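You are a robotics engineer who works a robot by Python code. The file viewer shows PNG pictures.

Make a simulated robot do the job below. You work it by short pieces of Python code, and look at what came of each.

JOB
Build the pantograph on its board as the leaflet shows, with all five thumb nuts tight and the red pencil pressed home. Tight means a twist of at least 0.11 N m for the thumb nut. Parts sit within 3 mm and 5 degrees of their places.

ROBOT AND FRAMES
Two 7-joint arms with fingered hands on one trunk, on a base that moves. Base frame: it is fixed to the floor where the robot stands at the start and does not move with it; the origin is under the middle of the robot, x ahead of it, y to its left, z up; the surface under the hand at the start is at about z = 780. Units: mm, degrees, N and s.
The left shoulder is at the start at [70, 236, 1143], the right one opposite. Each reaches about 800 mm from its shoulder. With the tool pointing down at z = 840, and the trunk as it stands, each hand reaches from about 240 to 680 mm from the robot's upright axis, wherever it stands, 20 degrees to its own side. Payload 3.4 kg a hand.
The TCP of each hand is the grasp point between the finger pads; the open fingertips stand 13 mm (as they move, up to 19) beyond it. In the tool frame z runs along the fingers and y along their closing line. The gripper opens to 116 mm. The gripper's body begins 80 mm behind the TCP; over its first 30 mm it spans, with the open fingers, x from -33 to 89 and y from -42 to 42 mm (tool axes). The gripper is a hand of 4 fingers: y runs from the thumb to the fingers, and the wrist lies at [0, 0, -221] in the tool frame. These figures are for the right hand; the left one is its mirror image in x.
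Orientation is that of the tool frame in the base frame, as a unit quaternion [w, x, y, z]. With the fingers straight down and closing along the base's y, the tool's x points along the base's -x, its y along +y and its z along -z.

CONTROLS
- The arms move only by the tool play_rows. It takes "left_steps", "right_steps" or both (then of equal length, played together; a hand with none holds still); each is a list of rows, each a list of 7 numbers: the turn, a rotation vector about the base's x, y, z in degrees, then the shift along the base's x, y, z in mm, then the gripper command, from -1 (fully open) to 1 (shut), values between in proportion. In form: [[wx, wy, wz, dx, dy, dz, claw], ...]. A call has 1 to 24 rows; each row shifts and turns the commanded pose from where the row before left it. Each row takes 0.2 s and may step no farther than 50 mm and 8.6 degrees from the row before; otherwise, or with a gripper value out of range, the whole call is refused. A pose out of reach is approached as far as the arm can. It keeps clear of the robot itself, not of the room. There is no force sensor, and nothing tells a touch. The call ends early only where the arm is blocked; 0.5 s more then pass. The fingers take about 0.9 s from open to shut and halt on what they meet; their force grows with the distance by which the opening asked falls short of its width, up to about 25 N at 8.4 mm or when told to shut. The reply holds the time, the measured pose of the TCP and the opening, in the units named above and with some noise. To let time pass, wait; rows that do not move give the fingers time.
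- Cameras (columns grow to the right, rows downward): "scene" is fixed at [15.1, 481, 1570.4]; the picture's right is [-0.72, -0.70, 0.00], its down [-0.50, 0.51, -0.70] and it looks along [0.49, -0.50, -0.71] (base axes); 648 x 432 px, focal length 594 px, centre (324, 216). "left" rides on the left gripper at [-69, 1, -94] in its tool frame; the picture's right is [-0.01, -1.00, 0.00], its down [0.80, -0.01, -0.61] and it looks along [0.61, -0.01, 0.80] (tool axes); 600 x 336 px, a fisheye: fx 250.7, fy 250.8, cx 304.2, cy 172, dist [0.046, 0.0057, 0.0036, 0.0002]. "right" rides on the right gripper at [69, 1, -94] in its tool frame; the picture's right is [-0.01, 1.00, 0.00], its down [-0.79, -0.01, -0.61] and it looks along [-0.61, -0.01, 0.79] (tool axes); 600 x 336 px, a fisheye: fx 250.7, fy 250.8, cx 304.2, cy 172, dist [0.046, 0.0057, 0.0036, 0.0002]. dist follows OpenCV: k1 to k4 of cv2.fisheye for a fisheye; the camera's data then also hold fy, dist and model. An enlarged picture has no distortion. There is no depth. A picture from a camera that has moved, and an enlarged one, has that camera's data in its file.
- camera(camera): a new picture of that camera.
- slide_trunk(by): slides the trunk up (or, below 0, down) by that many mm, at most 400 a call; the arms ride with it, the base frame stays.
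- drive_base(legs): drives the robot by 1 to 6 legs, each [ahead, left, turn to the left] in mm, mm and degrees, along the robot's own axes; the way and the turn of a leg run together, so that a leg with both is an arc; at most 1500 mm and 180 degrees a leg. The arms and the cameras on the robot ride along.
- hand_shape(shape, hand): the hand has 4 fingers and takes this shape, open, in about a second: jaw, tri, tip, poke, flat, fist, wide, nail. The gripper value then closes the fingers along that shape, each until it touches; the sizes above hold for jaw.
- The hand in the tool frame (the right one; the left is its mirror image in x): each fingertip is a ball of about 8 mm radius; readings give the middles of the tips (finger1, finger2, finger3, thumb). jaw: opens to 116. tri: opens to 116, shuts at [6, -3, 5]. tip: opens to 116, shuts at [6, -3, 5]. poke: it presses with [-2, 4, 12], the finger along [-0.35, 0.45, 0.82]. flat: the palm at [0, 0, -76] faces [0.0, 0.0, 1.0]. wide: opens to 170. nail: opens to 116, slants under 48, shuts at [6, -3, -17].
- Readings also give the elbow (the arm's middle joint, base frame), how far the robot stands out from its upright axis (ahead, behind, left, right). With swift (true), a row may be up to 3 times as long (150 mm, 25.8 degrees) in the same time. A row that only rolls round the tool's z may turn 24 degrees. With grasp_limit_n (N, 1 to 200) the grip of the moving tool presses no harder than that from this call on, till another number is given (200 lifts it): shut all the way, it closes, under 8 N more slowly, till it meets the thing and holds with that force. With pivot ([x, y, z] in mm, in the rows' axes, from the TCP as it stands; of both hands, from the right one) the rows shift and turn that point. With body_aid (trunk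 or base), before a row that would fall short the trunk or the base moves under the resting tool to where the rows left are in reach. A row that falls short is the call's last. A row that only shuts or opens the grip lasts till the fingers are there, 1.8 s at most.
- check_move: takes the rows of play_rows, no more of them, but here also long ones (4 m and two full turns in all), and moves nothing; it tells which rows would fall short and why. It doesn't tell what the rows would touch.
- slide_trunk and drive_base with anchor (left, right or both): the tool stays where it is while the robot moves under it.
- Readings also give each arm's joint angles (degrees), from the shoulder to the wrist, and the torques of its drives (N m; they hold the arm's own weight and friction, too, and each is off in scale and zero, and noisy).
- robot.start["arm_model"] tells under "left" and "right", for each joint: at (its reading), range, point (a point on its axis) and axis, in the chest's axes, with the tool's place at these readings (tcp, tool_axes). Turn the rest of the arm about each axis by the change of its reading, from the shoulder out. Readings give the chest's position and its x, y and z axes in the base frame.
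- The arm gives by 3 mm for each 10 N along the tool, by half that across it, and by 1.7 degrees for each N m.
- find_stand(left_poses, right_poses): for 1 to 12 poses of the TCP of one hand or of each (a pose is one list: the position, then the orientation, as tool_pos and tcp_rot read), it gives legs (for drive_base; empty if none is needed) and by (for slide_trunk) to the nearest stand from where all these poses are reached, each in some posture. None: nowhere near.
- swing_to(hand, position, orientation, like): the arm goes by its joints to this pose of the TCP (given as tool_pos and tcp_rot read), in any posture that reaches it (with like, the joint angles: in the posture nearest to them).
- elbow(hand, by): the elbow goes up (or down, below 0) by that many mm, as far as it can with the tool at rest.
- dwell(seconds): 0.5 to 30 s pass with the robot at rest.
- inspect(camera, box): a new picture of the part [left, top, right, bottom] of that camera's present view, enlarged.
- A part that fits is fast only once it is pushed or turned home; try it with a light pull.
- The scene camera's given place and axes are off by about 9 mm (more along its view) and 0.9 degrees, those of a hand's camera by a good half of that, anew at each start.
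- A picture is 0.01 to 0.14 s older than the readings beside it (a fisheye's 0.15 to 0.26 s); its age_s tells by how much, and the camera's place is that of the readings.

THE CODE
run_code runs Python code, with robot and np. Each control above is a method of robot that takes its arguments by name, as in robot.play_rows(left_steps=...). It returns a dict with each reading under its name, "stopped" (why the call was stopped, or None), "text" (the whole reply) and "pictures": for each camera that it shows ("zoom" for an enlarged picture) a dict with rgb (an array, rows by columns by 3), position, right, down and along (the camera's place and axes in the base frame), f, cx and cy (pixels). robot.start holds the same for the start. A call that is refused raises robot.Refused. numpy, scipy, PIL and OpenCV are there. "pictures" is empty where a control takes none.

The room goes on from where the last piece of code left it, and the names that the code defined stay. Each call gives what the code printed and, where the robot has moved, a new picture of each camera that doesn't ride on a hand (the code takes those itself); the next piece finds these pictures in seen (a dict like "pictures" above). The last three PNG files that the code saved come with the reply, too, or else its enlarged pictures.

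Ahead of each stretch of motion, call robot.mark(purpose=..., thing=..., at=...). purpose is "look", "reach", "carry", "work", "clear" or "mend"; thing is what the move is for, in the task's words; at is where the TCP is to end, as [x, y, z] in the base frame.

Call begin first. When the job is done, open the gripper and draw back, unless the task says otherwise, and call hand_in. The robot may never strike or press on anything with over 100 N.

Request:
begin()

```text
The code runs in /workdir/runs/start0.
time_s: 0.0
left_tool_pos: [487.2, 248.3, 1031.5]
left_tcp_rot: [-0.001, -0.001, 1.0, 0.0]
left_gripper_width: 115.8
left_shape: jaw
left_fingertips: [[-19.4, 66.0, 4.8], [19.3, 65.7, 5.0], [19.2, -65.8, 5.2], [-18.6, -65.8, 5.1]]
left_joint angles: [80.6, 48.1, -58.1, 96.2, -94.1, 115.2, -44.6]
left_joint torques: [15.36, 2.52, 4.7, 1.08, 0.08, -0.03, -0.06]
left_elbow: [270.6, 423.7, 1126.4]
right_tool_pos: [394.1, -121.8, 1086.8]
right_tcp_rot: [-0.001, -0.001, 1.0, 0.0]
right_gripper_width: 116.0
right_shape: jaw
right_fingertips: [[19.2, 66.4, 5.3], [-18.9, 65.7, 5.0], [-18.7, -65.5, 5.3], [18.9, -66.2, 4.8]]
right_joint angles: [94.5, 37.0, -64.2, 110.2, 104.1, -115.2, -12.8]
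right_joint torques: [10.3, -0.07, 5.89, -1.19, 0.07, 0.15, 0.04]
right_elbow: [302.2, -380.4, 1173.7]
trunk travel left (down, up): [-650.0, 290.0]
robot x, y, heading: [0.0, 0.8, 0.1]
stands out: [583.0, 263.0, 500.0, 450.0]
chest position: [2.9, 0.5, 1144.0]
chest axes: [[1.0, 0.0, -0.0029], [0.0, 1.0, -0.0004], [0.0029, 0.0004, 1.0]]
at 0 s; pictures: scene
```

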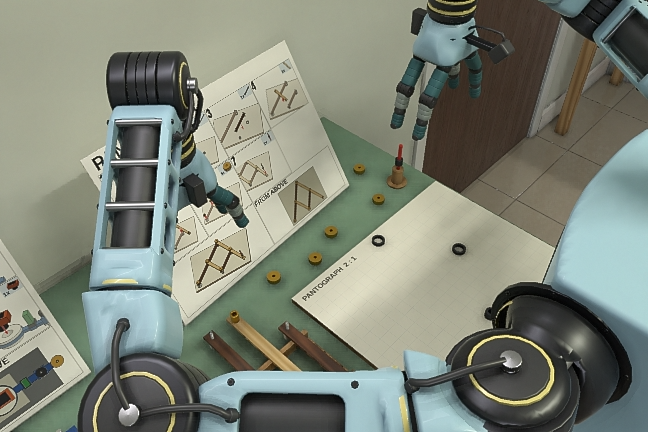

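```python
from PIL import Image
import cv2, json, os
print(robot.start.keys())
print(robot.start['arm_model'])
def save(p,name):
    Image.fromarray(np.asarray(p['rgb']).astype(np.uint8)).save(name)
L=robot.camera(camera='left');R=robot.camera(camera='right')
print(L['text']); print({k:v for k,v in L['pictures']['left'].items() if k!='rgb'})
print({k:v for k,v in R['pictures']['right'].items() if k!='rgb'})
def up(p,name,s=2):
    im=Image.fromarray(np.asarray(p['rgb']).astype(np.uint8)); im.resize((im.width*s,im.height*s),Image.LANCZOS).save(name)
up(L['pictures']['left'],'l.png');up(R['pictures']['right'],'r.png')
S=robot.camera(camera='scene');up(S['pictures']['scene'],'s.png')
print({k:v for k,v in S['pictures']['scene'].items() if k!='rgb'})
```

```text
dict_keys(['stopped', 'text', 'time_s', 'left_tool_pos', 'left_tcp_rot', 'left_gripper_width', 'left_shape', 'left_fingertips', 'left_joint angles', 'left_joint torques', 'left_elbow', 'right_tool_pos', 'right_tcp_rot', 'right_gripper_width', 'right_shape', 'right_fingertips', 'right_joint angles', 'right_joint torques', 'right_elbow', 'trunk travel left (down, up)', 'robot x, y, heading', 'stands out', 'chest position', 'chest axes', 'pictures', 'arm_model'])
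{'left': {'at': [80.6, 48.09, -58.12, 96.25, -94.09, 115.23, -44.56], 'range': [[-66.0, 170.0], [-23.0, 147.0], [-147.0, 147.0], [2.0, 144.0], [-164.0, 164.0], [-115.0, 115.0], [-172.0, 172.0]], 'point': [[66.7, 168.8, 0.4], [66.7, 235.7, 0.4], [120.8, 296.7, -8.4], [267.3, 422.9, -16.8], [349.7, 379.7, 23.1], [480.3, 246.6, 111.6], [480.5, 246.6, 56.6]], 'axis': [[0.0, -1.0, -0.0004], [0.1604, -0.0004, 0.9871], [-0.6593, -0.7442, 0.1069], [0.2517, -0.3524, -0.9014], [-0.6325, 0.645, -0.4288], [0.7127, 0.7015, 0.0039], [-0.0047, -0.0007, 1.0]], 'slides': [False, False, False, False, False, False, False], 'tcp': [481.3, 246.8, -109.8], 'tool_axes': [[-1.0, 0.0002, -0.0047], [0.0002, 1.0, 0.0007], [0.0047, 0.0007, -1.0]]}, 'right': {'at': [94.45, 36.97, -64.17, 110.16, 104.12, -115.19, -12.84], 'range': [[-66.0, 170.0], [-23.0, 147.0], [-147.0, 147.0], [2.0, 144.0], [-164.0, 164.0], [-115.0, 115.0], [-172.0, 172.0]], 'point': [[66.7, -169.6, 0.2], [66.7, -236.5, 0.2], [132.0, -285.9, 5.5], [298.9, -380.4, 31.4], [344.7, -303.8, 79.4], [385.8, -121.8, 167.4], [386.0, -121.8, 112.4]], 'axis': [[0.0, -1.0, -0.0004], [0.0806, 0.0004, -0.9968], [0.7963, -0.6015, 0.0641], [-0.3338, -0.3485, 0.8759], [0.1991, 0.8821, 0.4268], [0.975, -0.2223, 0.0046], [0.0048, 0.0002, -1.0]], 'slides': [False, False, False, False, False, False, False], 'tcp': [386.8, -121.7, -54.0], 'tool_axes': [[-1.0, 0.0001, -0.0048], [0.0001, 1.0, 0.0002], [0.0048, 0.0002, -1.0]]}}
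taken
{'position': array([ 556. ,  248.6, 1125.2]), 'right': array([ 8.9e-03, -1.0e+00,  3.0e-04]), 'down': array([-0.7945, -0.0069,  0.6073]), 'along': array([-0.6073, -0.0057, -0.7945]), 'f': 250.7, 'cx': 304.2, 'cy': 172.0, 'fy': 250.8, 'dist': array([0.046 , 0.0057, 0.0036, 0.0002]), 'model': 'fisheye', 'age_s': 0.222}
{'position': array([ 324.7, -121. , 1181.5]), 'right': array([ 9.6e-03,  1.0e+00, -8.0e-04]), 'down': array([ 0.7955, -0.0072,  0.606 ]), 'along': array([ 0.6059, -0.0065, -0.7955]), 'f': 250.7, 'cx': 304.2, 'cy': 172.0, 'fy': 250.8, 'dist': array([0.046 , 0.0057, 0.0036, 0.0002]), 'model': 'fisheye', 'age_s': 0.242}
{'position': array([  15.1,  481. , 1570.4]), 'right': array([-0.7179, -0.6961,  0.    ]), 'down': array([-0.4975,  0.5131, -0.6994]), 'along': array([ 0.4869, -0.5022, -0.7147]), 'f': 593.5, 'cx': 324.0, 'cy': 216.0, 'age_s': 0.041}
at 0 s; pictures: l.png, r.png, s.png
```

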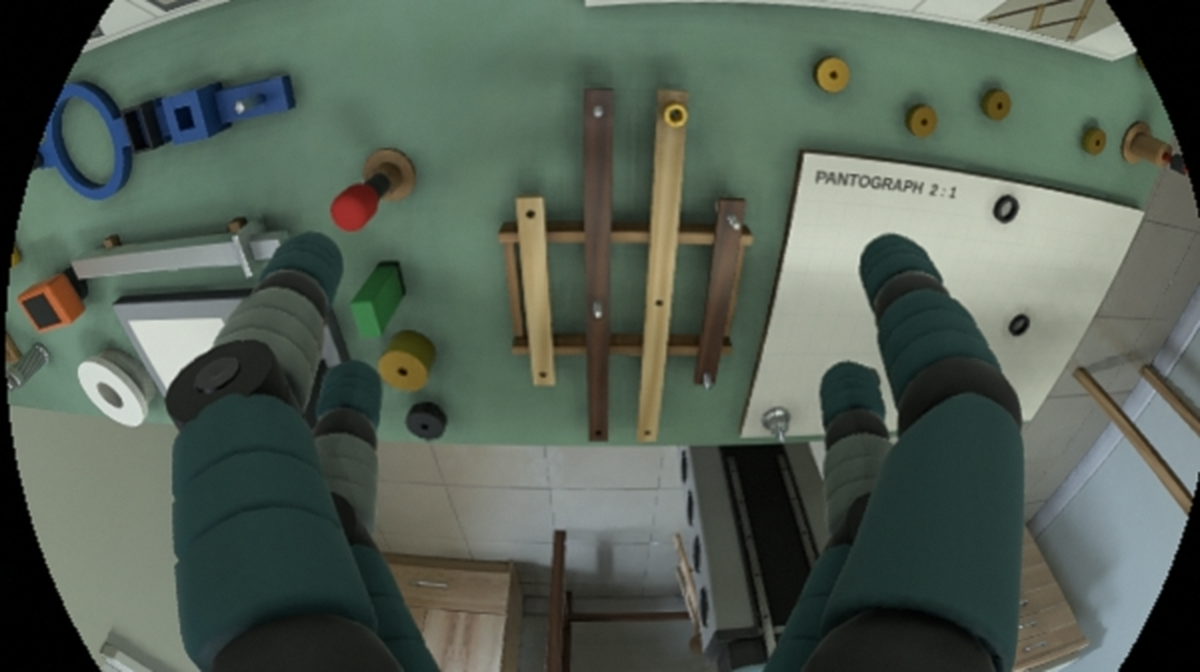

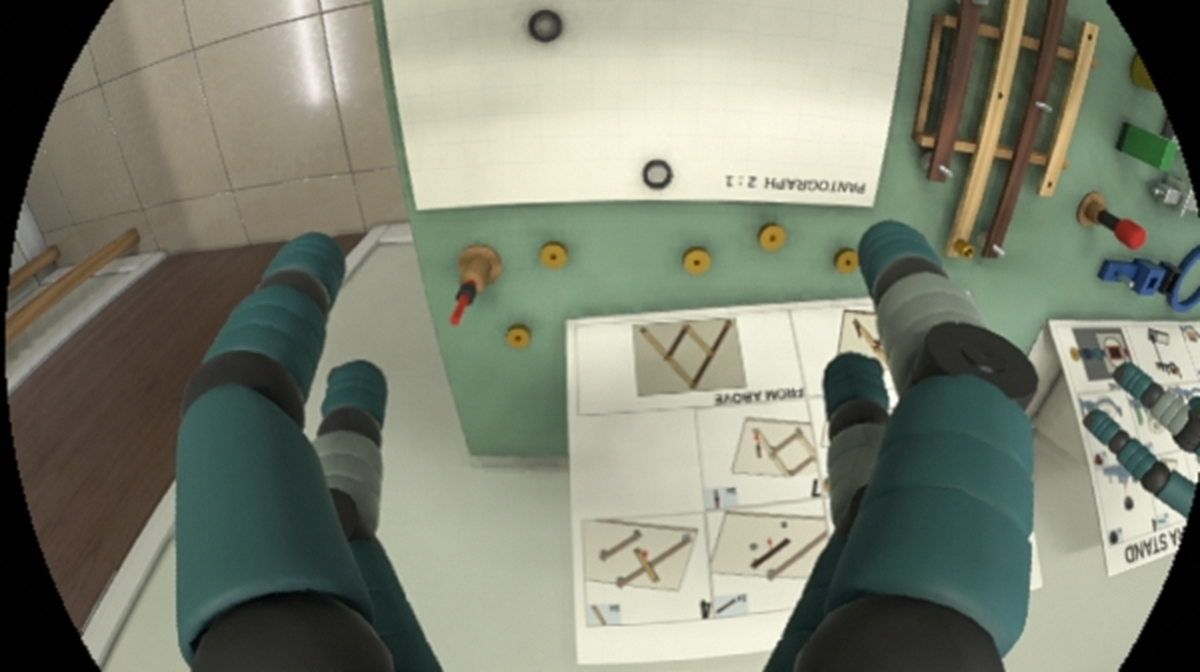

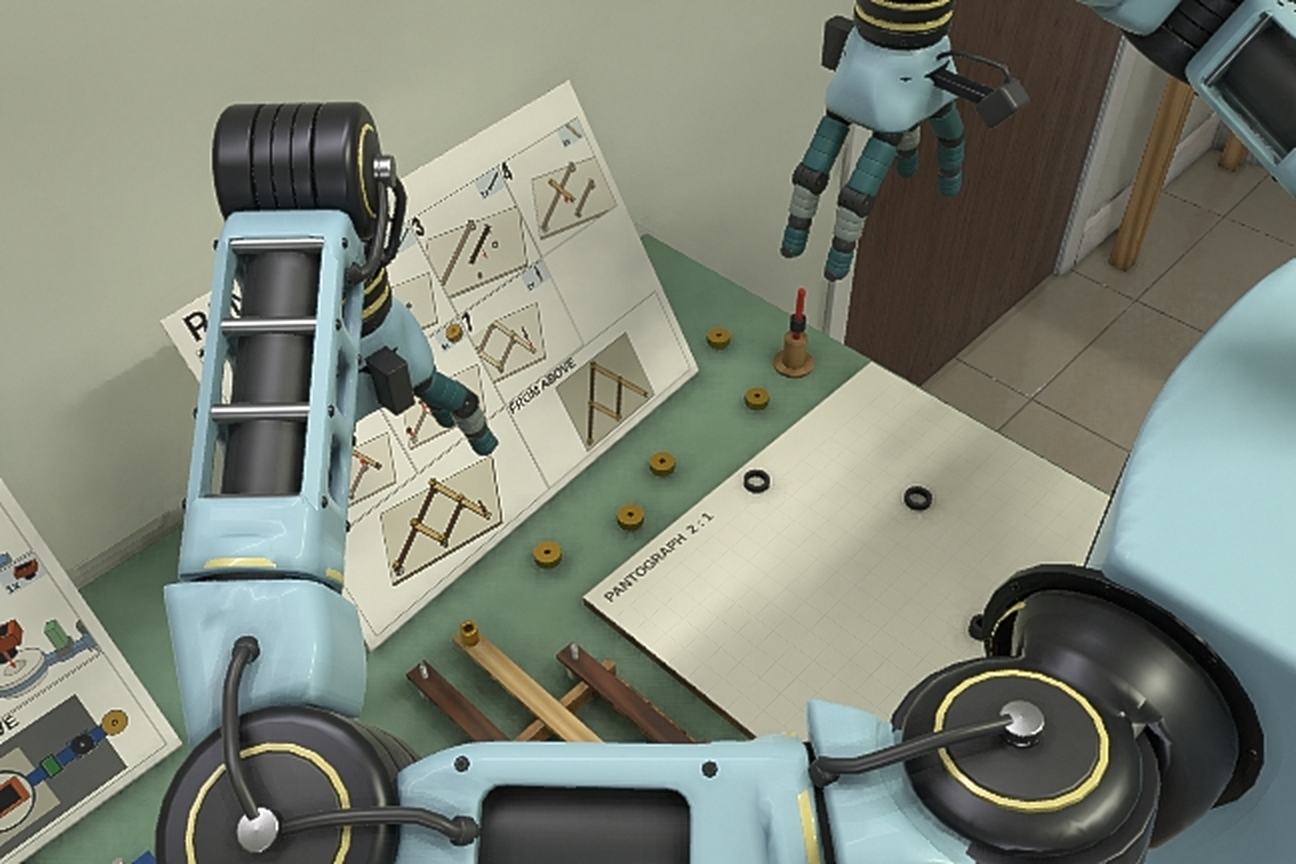

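```python
def zoom(cam,box,name=None):
    r=robot.inspect(camera=cam,box=list(box)); p=r['pictures']['zoom']
    if name: save(p,name)
    return p
p=zoom('scene',[190,40,330,150],'z1.png');print(p['rgb'].shape,{k:v for k,v in p.items() if k!='rgb'})
p=zoom('scene',[170,130,350,270],'z2.png')
p=zoom('right',[270,140,460,336],'z3.png');print(p['rgb'].shape,{k:v for k,v in p.items() if k!='rgb'})
```

```text
(432, 648, 3) {'position': array([  15.1,  481. , 1570.4]), 'right': array([-0.7179, -0.6961,  0.    ]), 'down': array([-0.4975,  0.5131, -0.6994]), 'along': array([ 0.4869, -0.5022, -0.7147]), 'f': 2330.7, 'cx': 575.3, 'cy': 691.2, 'age_s': 0.041}
(600, 600, 3) {'position': array([ 324.7, -121. , 1181.5]), 'right': array([ 9.6e-03,  1.0e+00, -8.0e-04]), 'down': array([ 0.7955, -0.0072,  0.606 ]), 'along': array([ 0.6059, -0.0065, -0.7955]), 'f': 600.1, 'cx': 102.9, 'cy': 86.5, 'age_s': 0.242}
at 0 s; pictures: z1.png, z2.png, z3.png
```

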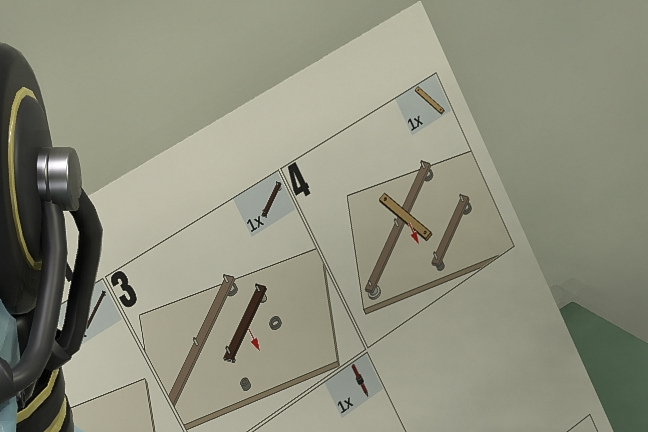

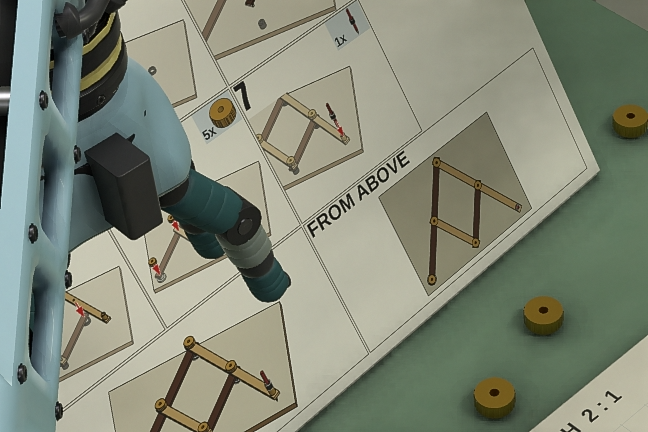

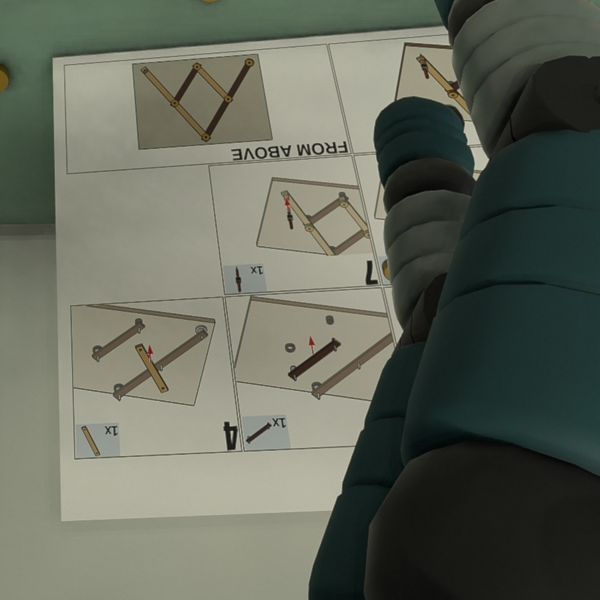

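```python
p=zoom('left',[240,30,390,230],'z1.png');print(p['rgb'].shape,{k:v for k,v in p.items() if k!='rgb'})
p=zoom('left',[360,20,580,230],'z2.png')
p=zoom('right',[440,0,560,140],'z3.png');print(p['rgb'].shape,{k:v for k,v in p.items() if k!='rgb'})
```

```text
(600, 600, 3) {'position': array([ 556. ,  248.6, 1125.2]), 'right': array([ 8.9e-03, -1.0e+00,  3.0e-04]), 'down': array([-0.7945, -0.0069,  0.6073]), 'along': array([-0.6073, -0.0057, -0.7945]), 'f': 673.3, 'cx': 265.0, 'cy': 436.3, 'age_s': 0.222}
(600, 600, 3) {'position': array([ 324.7, -121. , 1181.5]), 'right': array([ 9.6e-03,  1.0e+00, -8.0e-04]), 'down': array([ 0.7955, -0.0072,  0.606 ]), 'along': array([ 0.6059, -0.0065, -0.7955]), 'f': 299.3, 'cx': -42.1, 'cy': 641.8, 'age_s': 0.242}
at 0 s; pictures: z1.png, z2.png, z3.png
```

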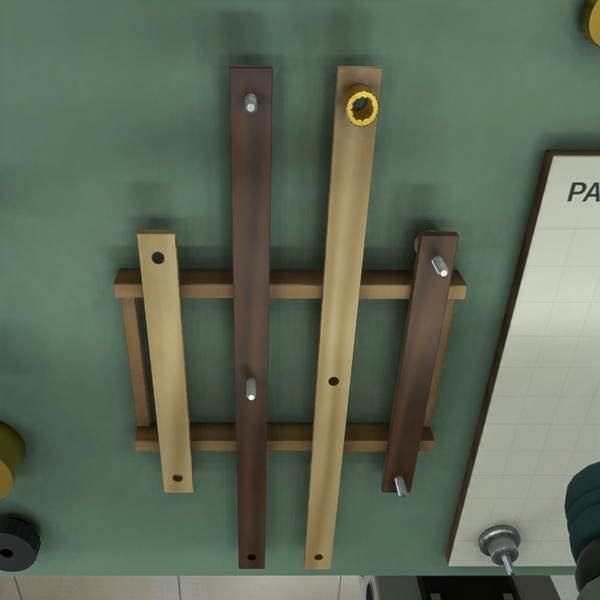

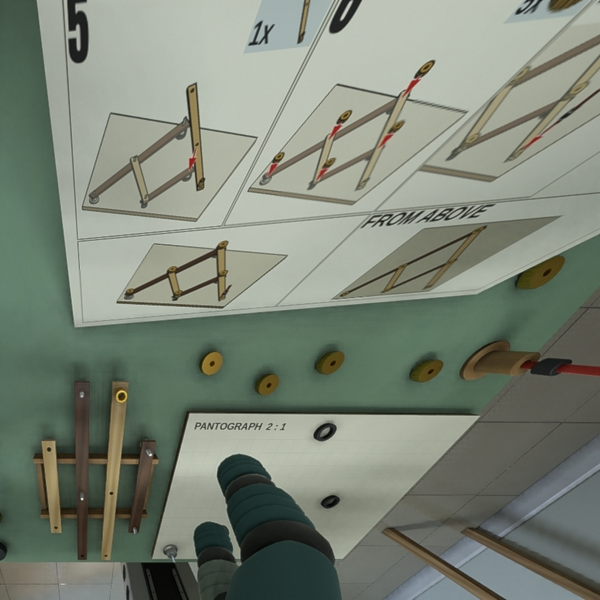

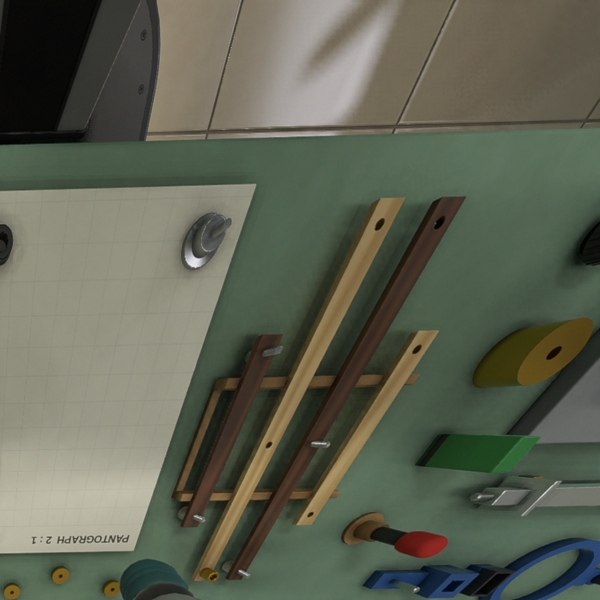

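```python
p=zoom('scene',[180,220,270,300],'z1.png')
p=zoom('scene',[270,160,340,230],'z2.png')
p=zoom('scene',[200,60,320,160],'z3.png')
```

```text
at 0 s; pictures: z1.png, z2.png, z3.png
```

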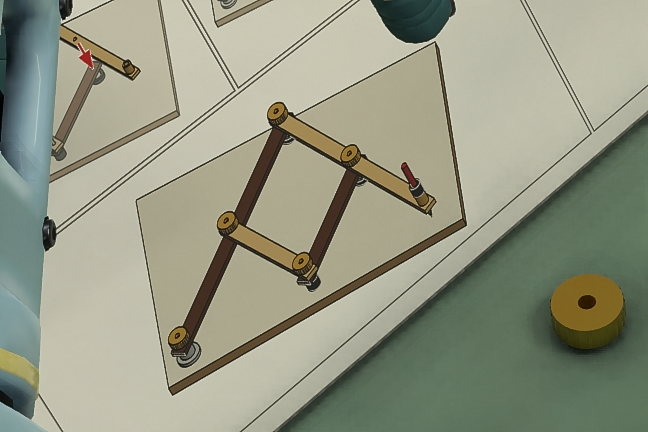

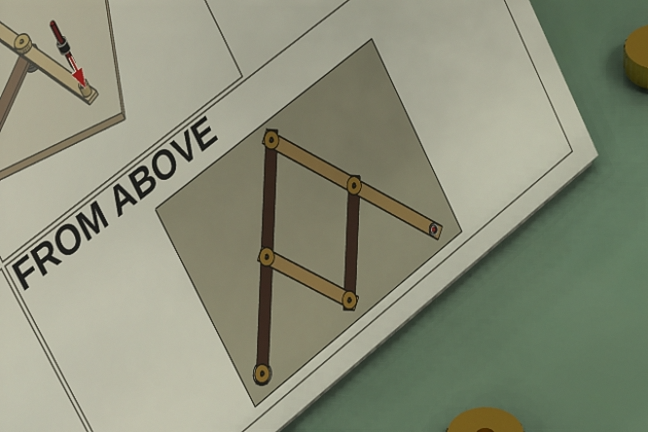

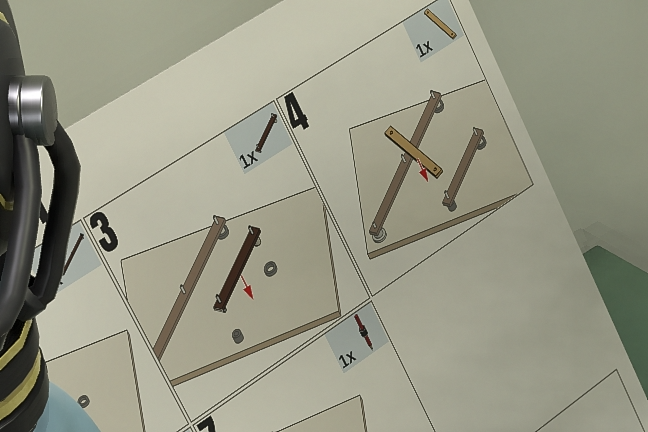

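```python
from scipy.spatial.transform import Rotation as Rot
from scipy.optimize import least_squares
np.set_printoptions(precision=2,suppress=True,linewidth=150)
def axes(p):
    M=np.array([p['right'],p['down'],p['along']],float).T
    U,_,V=np.linalg.svd(M); return U@V
def camray(p,u,v):
    fy=p.get('fy',p['f'])
    x=(u-p['cx'])/p['f'];y=(v-p['cy'])/fy
    if p.get('model')=='fisheye':
        td=np.hypot(x,y);k=p['dist'];t=td
        for _ in range(20):
            t=td/(1+k[0]*t**2+k[1]*t**4+k[2]*t**6+k[3]*t**8)
        s=np.sin(t)/td if td>1e-9 else 1
        d=np.array([x*s,y*s,np.cos(t)])
    else: d=np.array([x,y,1.])
    return d/np.linalg.norm(d)
def ray(p,u,v): return np.array(p['position'],float),axes(p)@camray(p,u,v)
def onz(p,u,v,z):
    o,d=ray(p,u,v); return o+d*(z-o[2])/d[2]
def campix(p,c):
    c=np.asarray(c,float);fy=p.get('fy',p['f'])
    if p.get('model')=='fisheye':
        r=np.hypot(c[...,0],c[...,1]);t=np.arctan2(r,c[...,2]);k=p['dist']
        td=t*(1+k[0]*t**2+k[1]*t**4+k[2]*t**6+k[3]*t**8);s=td/np.maximum(r,1e-9)
        return np.stack([p['cx']+p['f']*c[...,0]*s,p['cy']+fy*c[...,1]*s],-1)
    return np.stack([p['cx']+p['f']*c[...,0]/c[...,2],p['cy']+fy*c[...,1]/c[...,2]],-1)
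def proj(p,X): return campix(p,(np.asarray(X,float)-p['position'])@axes(p))
def tri(rays):
    A=np.zeros((3,3));b=np.zeros(3)
    for o,d in rays:
        M=np.eye(3)-np.outer(d,d);A+=M;b+=M@o
    X=np.linalg.solve(A,b)
    return X,[np.linalg.norm(np.cross(X-o,d)) for o,d in rays]
pl=L['pictures']['left'];pr=R['pictures']['right'];ps=S['pictures']['scene']
pts={'ringA':[(1005,208),(657,173),(756,481)],'ringB':[(1019,324),(545,25),(917,497)],
'n1':[(832,74),(848,261),(547,551)],'n2':[(922,121),(772,236),(630,514)],'n3':[(997,104),(696,261),(662,461)],'n4':[(1095,141),(553,256),(757,396)],
'cornFL':[(803,152),(874,207),(584,599)],'cornFR':[(1143,210),(417,209),(873,361)],'sock':[(676,116),(968,251),(467,628)],'studA':[(598,112),(1003,254),(423,668)]}
for k,v in pts.items():
    rs=[ray(p,a/2-.25,b/2-.25) for p,(a,b) in zip((pl,pr,ps),v)]
    print(k,*tri(rs))
p=zoom('left',[380,0,600,120],'z1.png')
p=zoom('right',[200,0,450,110],'z2.png')
p=zoom('scene',[365,130,425,200],'z3.png')
```

```text
ringA [444.38 -87.24 789.23] [np.float64(2.210046097842148), np.float64(6.818308409167164), np.float64(8.130256565121263)]
ringB [ 328.19 -170.17  788.7 ] [np.float64(1.7528922351864875), np.float64(5.849516872061272), np.float64(6.189538740427546)]
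n1 [522.12  95.57 787.71] [np.float64(5.345122509317446), np.float64(6.4864308773826895), np.float64(10.470356772343502)]
n2 [500.31  16.76 786.32] [np.float64(4.101777208053806), np.float64(6.539785923665621), np.float64(9.333412954821153)]
n3 [525.45 -49.29 785.42] [np.float64(3.6227088688029587), np.float64(7.6192749377078295), np.float64(9.892456094576579)]
n4 [ 519.2  -175.42  784.37] [np.float64(2.435904480707142), np.float64(8.408084580189223), np.float64(9.31760989097037)]
cornFL [465.19 107.95 787.38] [np.float64(4.716898802872035), np.float64(8.123465486776533), np.float64(11.411054698558239)]
cornFR [ 469.01 -293.14  782.68] [np.float64(2.311961513945153), np.float64(8.95058679176684), np.float64(8.774572610373701)]
sock [490.37 203.85 818.31] [np.float64(5.382430843433702), np.float64(5.515369831541898), np.float64(9.634031172284091)]
studA [490.19 249.91 816.3 ] [np.float64(6.856840046964912), np.float64(6.697228069814978), np.float64(12.218216193486164)]
at 0 s; pictures: z1.png, z2.png, z3.png
```

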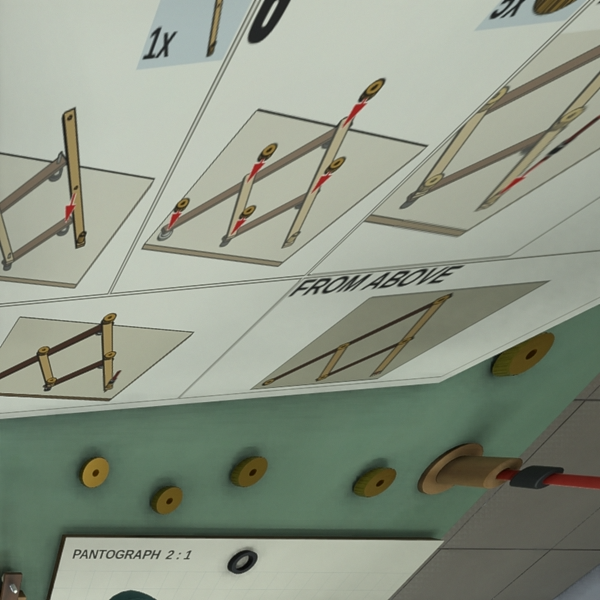

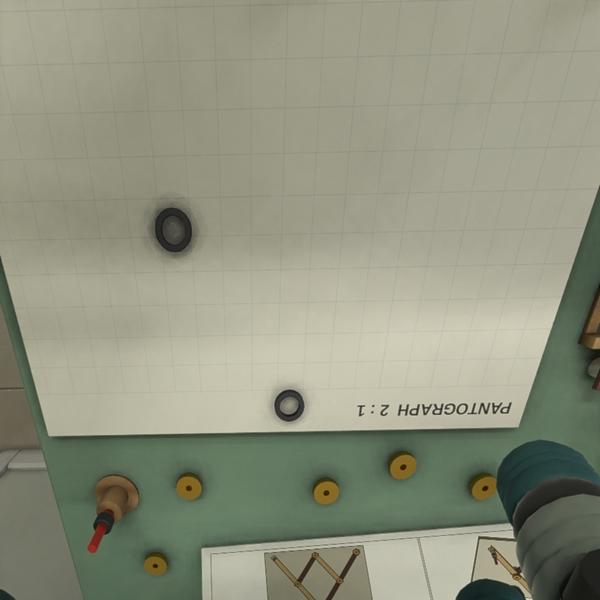

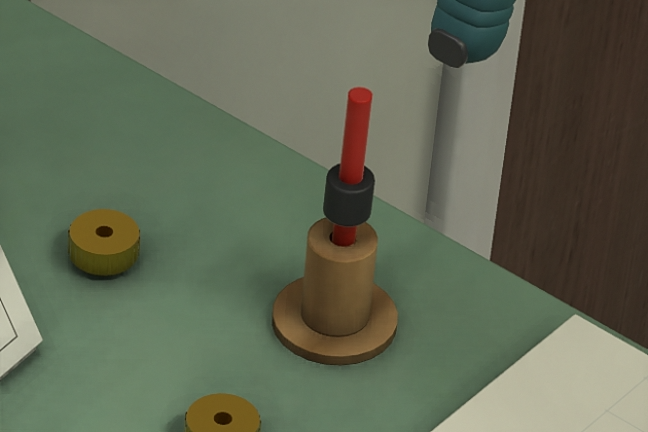

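```python
p=zoom('left',[400,0,600,160],'z1.png');print({k:v for k,v in p.items() if k!='rgb'})
p=zoom('right',[380,160,600,336],'z2.png')
p=zoom('scene',[70,130,220,330],'z3.png')
```

```text
{'position': array([ 556. ,  248.6, 1125.2]), 'right': array([ 0.01, -1.  ,  0.  ]), 'down': array([-0.79, -0.01,  0.61]), 'along': array([-0.61, -0.01, -0.79]), 'f': 286.4, 'cx': -14.4, 'cy': 614.1, 'age_s': 0.222}
at 0 s; pictures: z1.png, z2.png, z3.png
```

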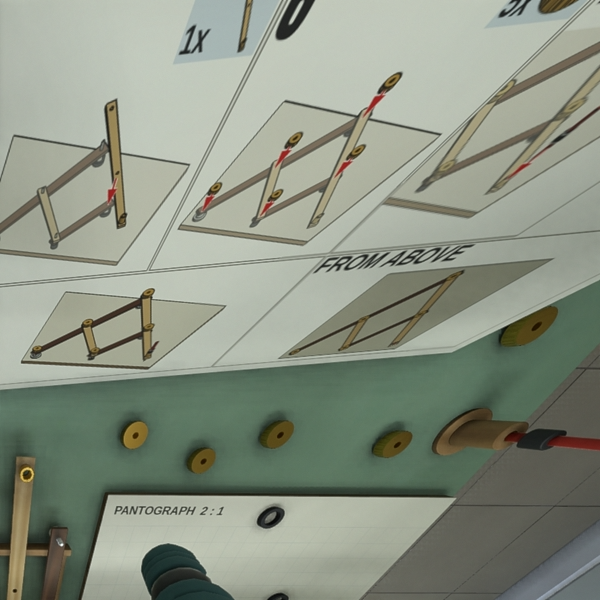

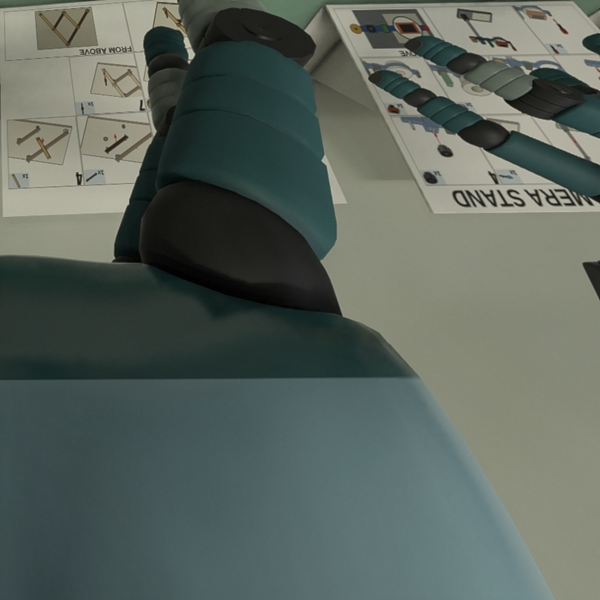

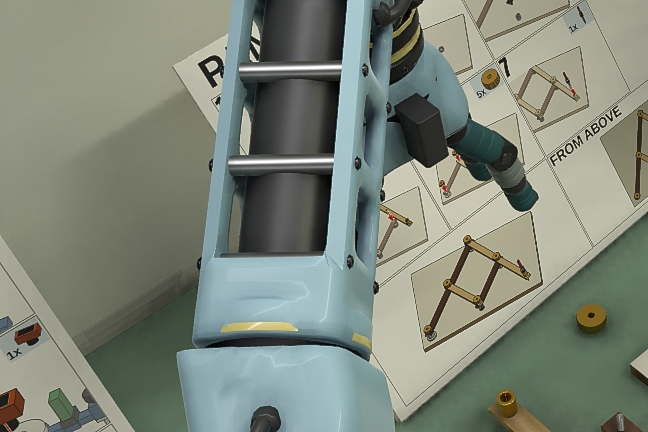

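```python
from PIL import ImageDraw
CAL={c:np.zeros(6) for c in('left','right','scene')}   # camera-frame correction: rotvec(deg), shift(mm)
def corr(p,cal=None):
    c=CAL[p['cam']] if cal is None else cal
    A=axes(p); return np.array(p['position'],float)+A@c[3:], A@Rot.from_rotvec(np.radians(c[:3])).as_matrix()
def cproj(p,X):
    o,A=corr(p); return campix(p,(np.asarray(X,float)-o)@A)
def cray(p,u,v):
    o,A=corr(p); return o,A@camray(p,u,v)
def conz(p,u,v,z):
    o,d=cray(p,u,v); return o+d*(z-o[2])/d[2]
def shot(cam):
    p=robot.camera(camera=cam)['pictures'][cam];p['cam']=cam;return p
def zoomat(base,X,rad):
    cam=base['cam'];X=np.asarray(X,float)
    P=cproj(base,np.array([X+rad*np.array(d) for d in[(1,1,0),(1,-1,0),(-1,1,0),(-1,-1,0)]]))
    H,W=base['rgb'].shape[:2]
    lo=P.min(0);hi=P.max(0);c=(lo+hi)/2;h=np.maximum((hi-lo)/2,12)
    b=[max(0,c[0]-h[0]),max(0,c[1]-h[1]),min(W,c[0]+h[0]),min(H,c[1]+h[1])]
    if b[2]-b[0]<16: b[0],b[2]=(0,24) if c[0]<W/2 else (W-24,W)
    if b[3]-b[1]<16: b[1],b[3]=(0,24) if c[1]<H/2 else (H-24,H)
    p=robot.inspect(camera=cam,box=[int(round(x)) for x in b])['pictures']['zoom'];p['cam']=cam
    return p
def ortho(p,X,rad,n=300):
    # top view: up = +x, left = +y
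    g=(np.arange(n)+.5-n/2)*2*rad/n
    G=np.stack(np.broadcast_arrays(X[0]-g[:,None],X[1]-g[None,:],X[2]),-1)
    uv=cproj(p,G).astype(np.float32)-np.float32(PIXOFF)
    return cv2.remap(np.asarray(p['rgb']).astype(np.uint8),uv[...,0],uv[...,1],cv2.INTER_CUBIC)
PIXOFF=0.5
def montage(items,name,cols=4):
    n=items[0][0].shape[0];m=items[0][0].shape[1];rows=-(-len(items)//cols)
    im=Image.new('RGB',(m*cols,n*rows));d=ImageDraw.Draw(im)
    for i,(a,t) in enumerate(items):
        im.paste(Image.fromarray(a),((i%cols)*m,(i//cols)*n));d.text(((i%cols)*m+3,(i//cols)*n+3),t,fill=(255,0,255))
    im.save(name)
pl=shot('left');pr=shot('right');ps=shot('scene')
print(pl['position'],pr['position'],pl['along'],pr['along'])
def t2(a,b): return tri([ray(pl,a[0]/2,a[1]/2),ray(pr,b[0]/2,b[1]/2)])
for k,v in pts.items(): print(k,t2(v[0],v[1]))
print('n5',tri([ray(pr,518/2,337/2),ray(ps,718/2,336/2)]))
for k,a,z in[('P',(779,428),815),('Pbase',(776,420),790),('ldH',(598,433),805),('ldM',(598,312),817),('llH',(648,433),805),('llM',(659,302),805),('slF',(530,214),805),('slN',(543,375),805),('sdF',(737,225),817),('sdN',(709,384),817),('cornNL',(742,436),787)]:
    print(k,onz(pl,a[0]/2,a[1]/2,z))
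print('T',onz(ps,982/2,626/2,790))
```

```text
[ 556.   248.6 1125.2] [ 324.7 -121.  1181.5] [-0.61 -0.01 -0.79] [ 0.61 -0.01 -0.8 ]
ringA (array([448.33, -82.99, 793.01]), [np.float64(1.7559088685008808), np.float64(1.7559088685008835)])
ringB (array([ 331.92, -165.65,  792.21]), [np.float64(2.153703783178071), np.float64(2.1537037831779706)])
n1 (array([526.74, 100.01, 790.69]), [np.float64(0.6300422311671897), np.float64(0.6300422311673368)])
n2 (array([504.52,  21.06, 789.27]), [np.float64(1.195279283022207), np.float64(1.195279283022305)])
n3 (array([529.71, -44.78, 789.09]), [np.float64(2.124390622905506), np.float64(2.124390622905246)])
n4 (array([ 522.91, -170.29,  788.98]), [np.float64(3.237696031994085), np.float64(3.237696031994213)])
cornFL (array([470.72, 112.31, 791.97]), [np.float64(0.9371996570322368), np.float64(0.9371996570322728)])
cornFR (array([ 472.49, -285.51,  788.57]), [np.float64(3.834181992447697), np.float64(3.8341819924478964)])
sock (array([494.73, 207.66, 821.07]), [np.float64(0.1084485466792651), np.float64(0.10844854667938572)])
studA (array([495.65, 254.2 , 819.72]), [np.float64(0.10357104940856705), np.float64(0.10357104940846425)])
n5 (array([ 595.02, -209.28,  799.07]), [np.float64(9.464451843136548), np.float64(9.464451843136661)])
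P [221.19  85.53 815.  ]
Pbase [206.05  78.52 790.  ]
ldH [205.93 255.15 805.  ]
ldM [350.1  254.35 817.  ]
llH [206.12 208.08 805.  ]
llM [351.7  208.27 805.  ]
slF [422.98 301.09 805.  ]
slN [277.66 301.54 805.  ]
sdF [422.25 160.49 817.  ]
sdN [279.09 161.94 817.  ]
cornNL [180.23 108.41 787.  ]
T [206.72 -97.16 790.  ]
at 0 s; pictures: none, as the robot has not moved
```

```python
W={'ringA':[448,-83,793],'ringB':[332,-166,793],'ringT':[212,-86,793],'n1':[527,100,791],'n2':[504.5,21,791],'n3':[529.7,-44.8,791],'n4':[523,-170,791],'n5':[600,-205,791],
'P':[215,82,818],'Pbase':[208,79,793],'ldH':[206,255,805],'ldM':[350,254,820],'ldA':[495,254,820],'llH':[206,208,805],'llM':[351,208,805],'sock':[495,207.6,821],
'slF':[423,301,805],'slN':[278,301.5,805],'sdF':[422,160.5,820],'sdN':[279,162,820],'cFL':[470.7,112.3,790],'cFR':[472.5,-286,790],'cNL':[182,108.4,790],'pen':[530,-235,880]}
W={k:np.array(v,float) for k,v in W.items()}
def crops(base,names,rad=22,n=300):
    out={}
    H,Wd=base['rgb'].shape[:2]
    for k in names:
        uv=cproj(base,W[k])
        if not(-5<uv[0]<Wd+5 and -5<uv[1]<H+5): continue
        z=zoomat(base,W[k],rad); out[k]=(z,W[k].copy(),rad,ortho(z,W[k],rad,n))
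    return out
def show(c,name,cols=5): montage([(v[3],k) for k,v in c.items()],name,cols)
cl=crops(pl,W.keys());show(cl,'a.png',6)
cr=crops(pr,W.keys());show(cr,'b.png',6)
cs=crops(ps,['ringA','ringB','ringT','n1','n2','n3','n4','n5','ldA','sock','sdF','cFL','cFR','pen']);show(cs,'c.png')
```

```text
at 0 s; pictures: a.png, b.png, c.png
```

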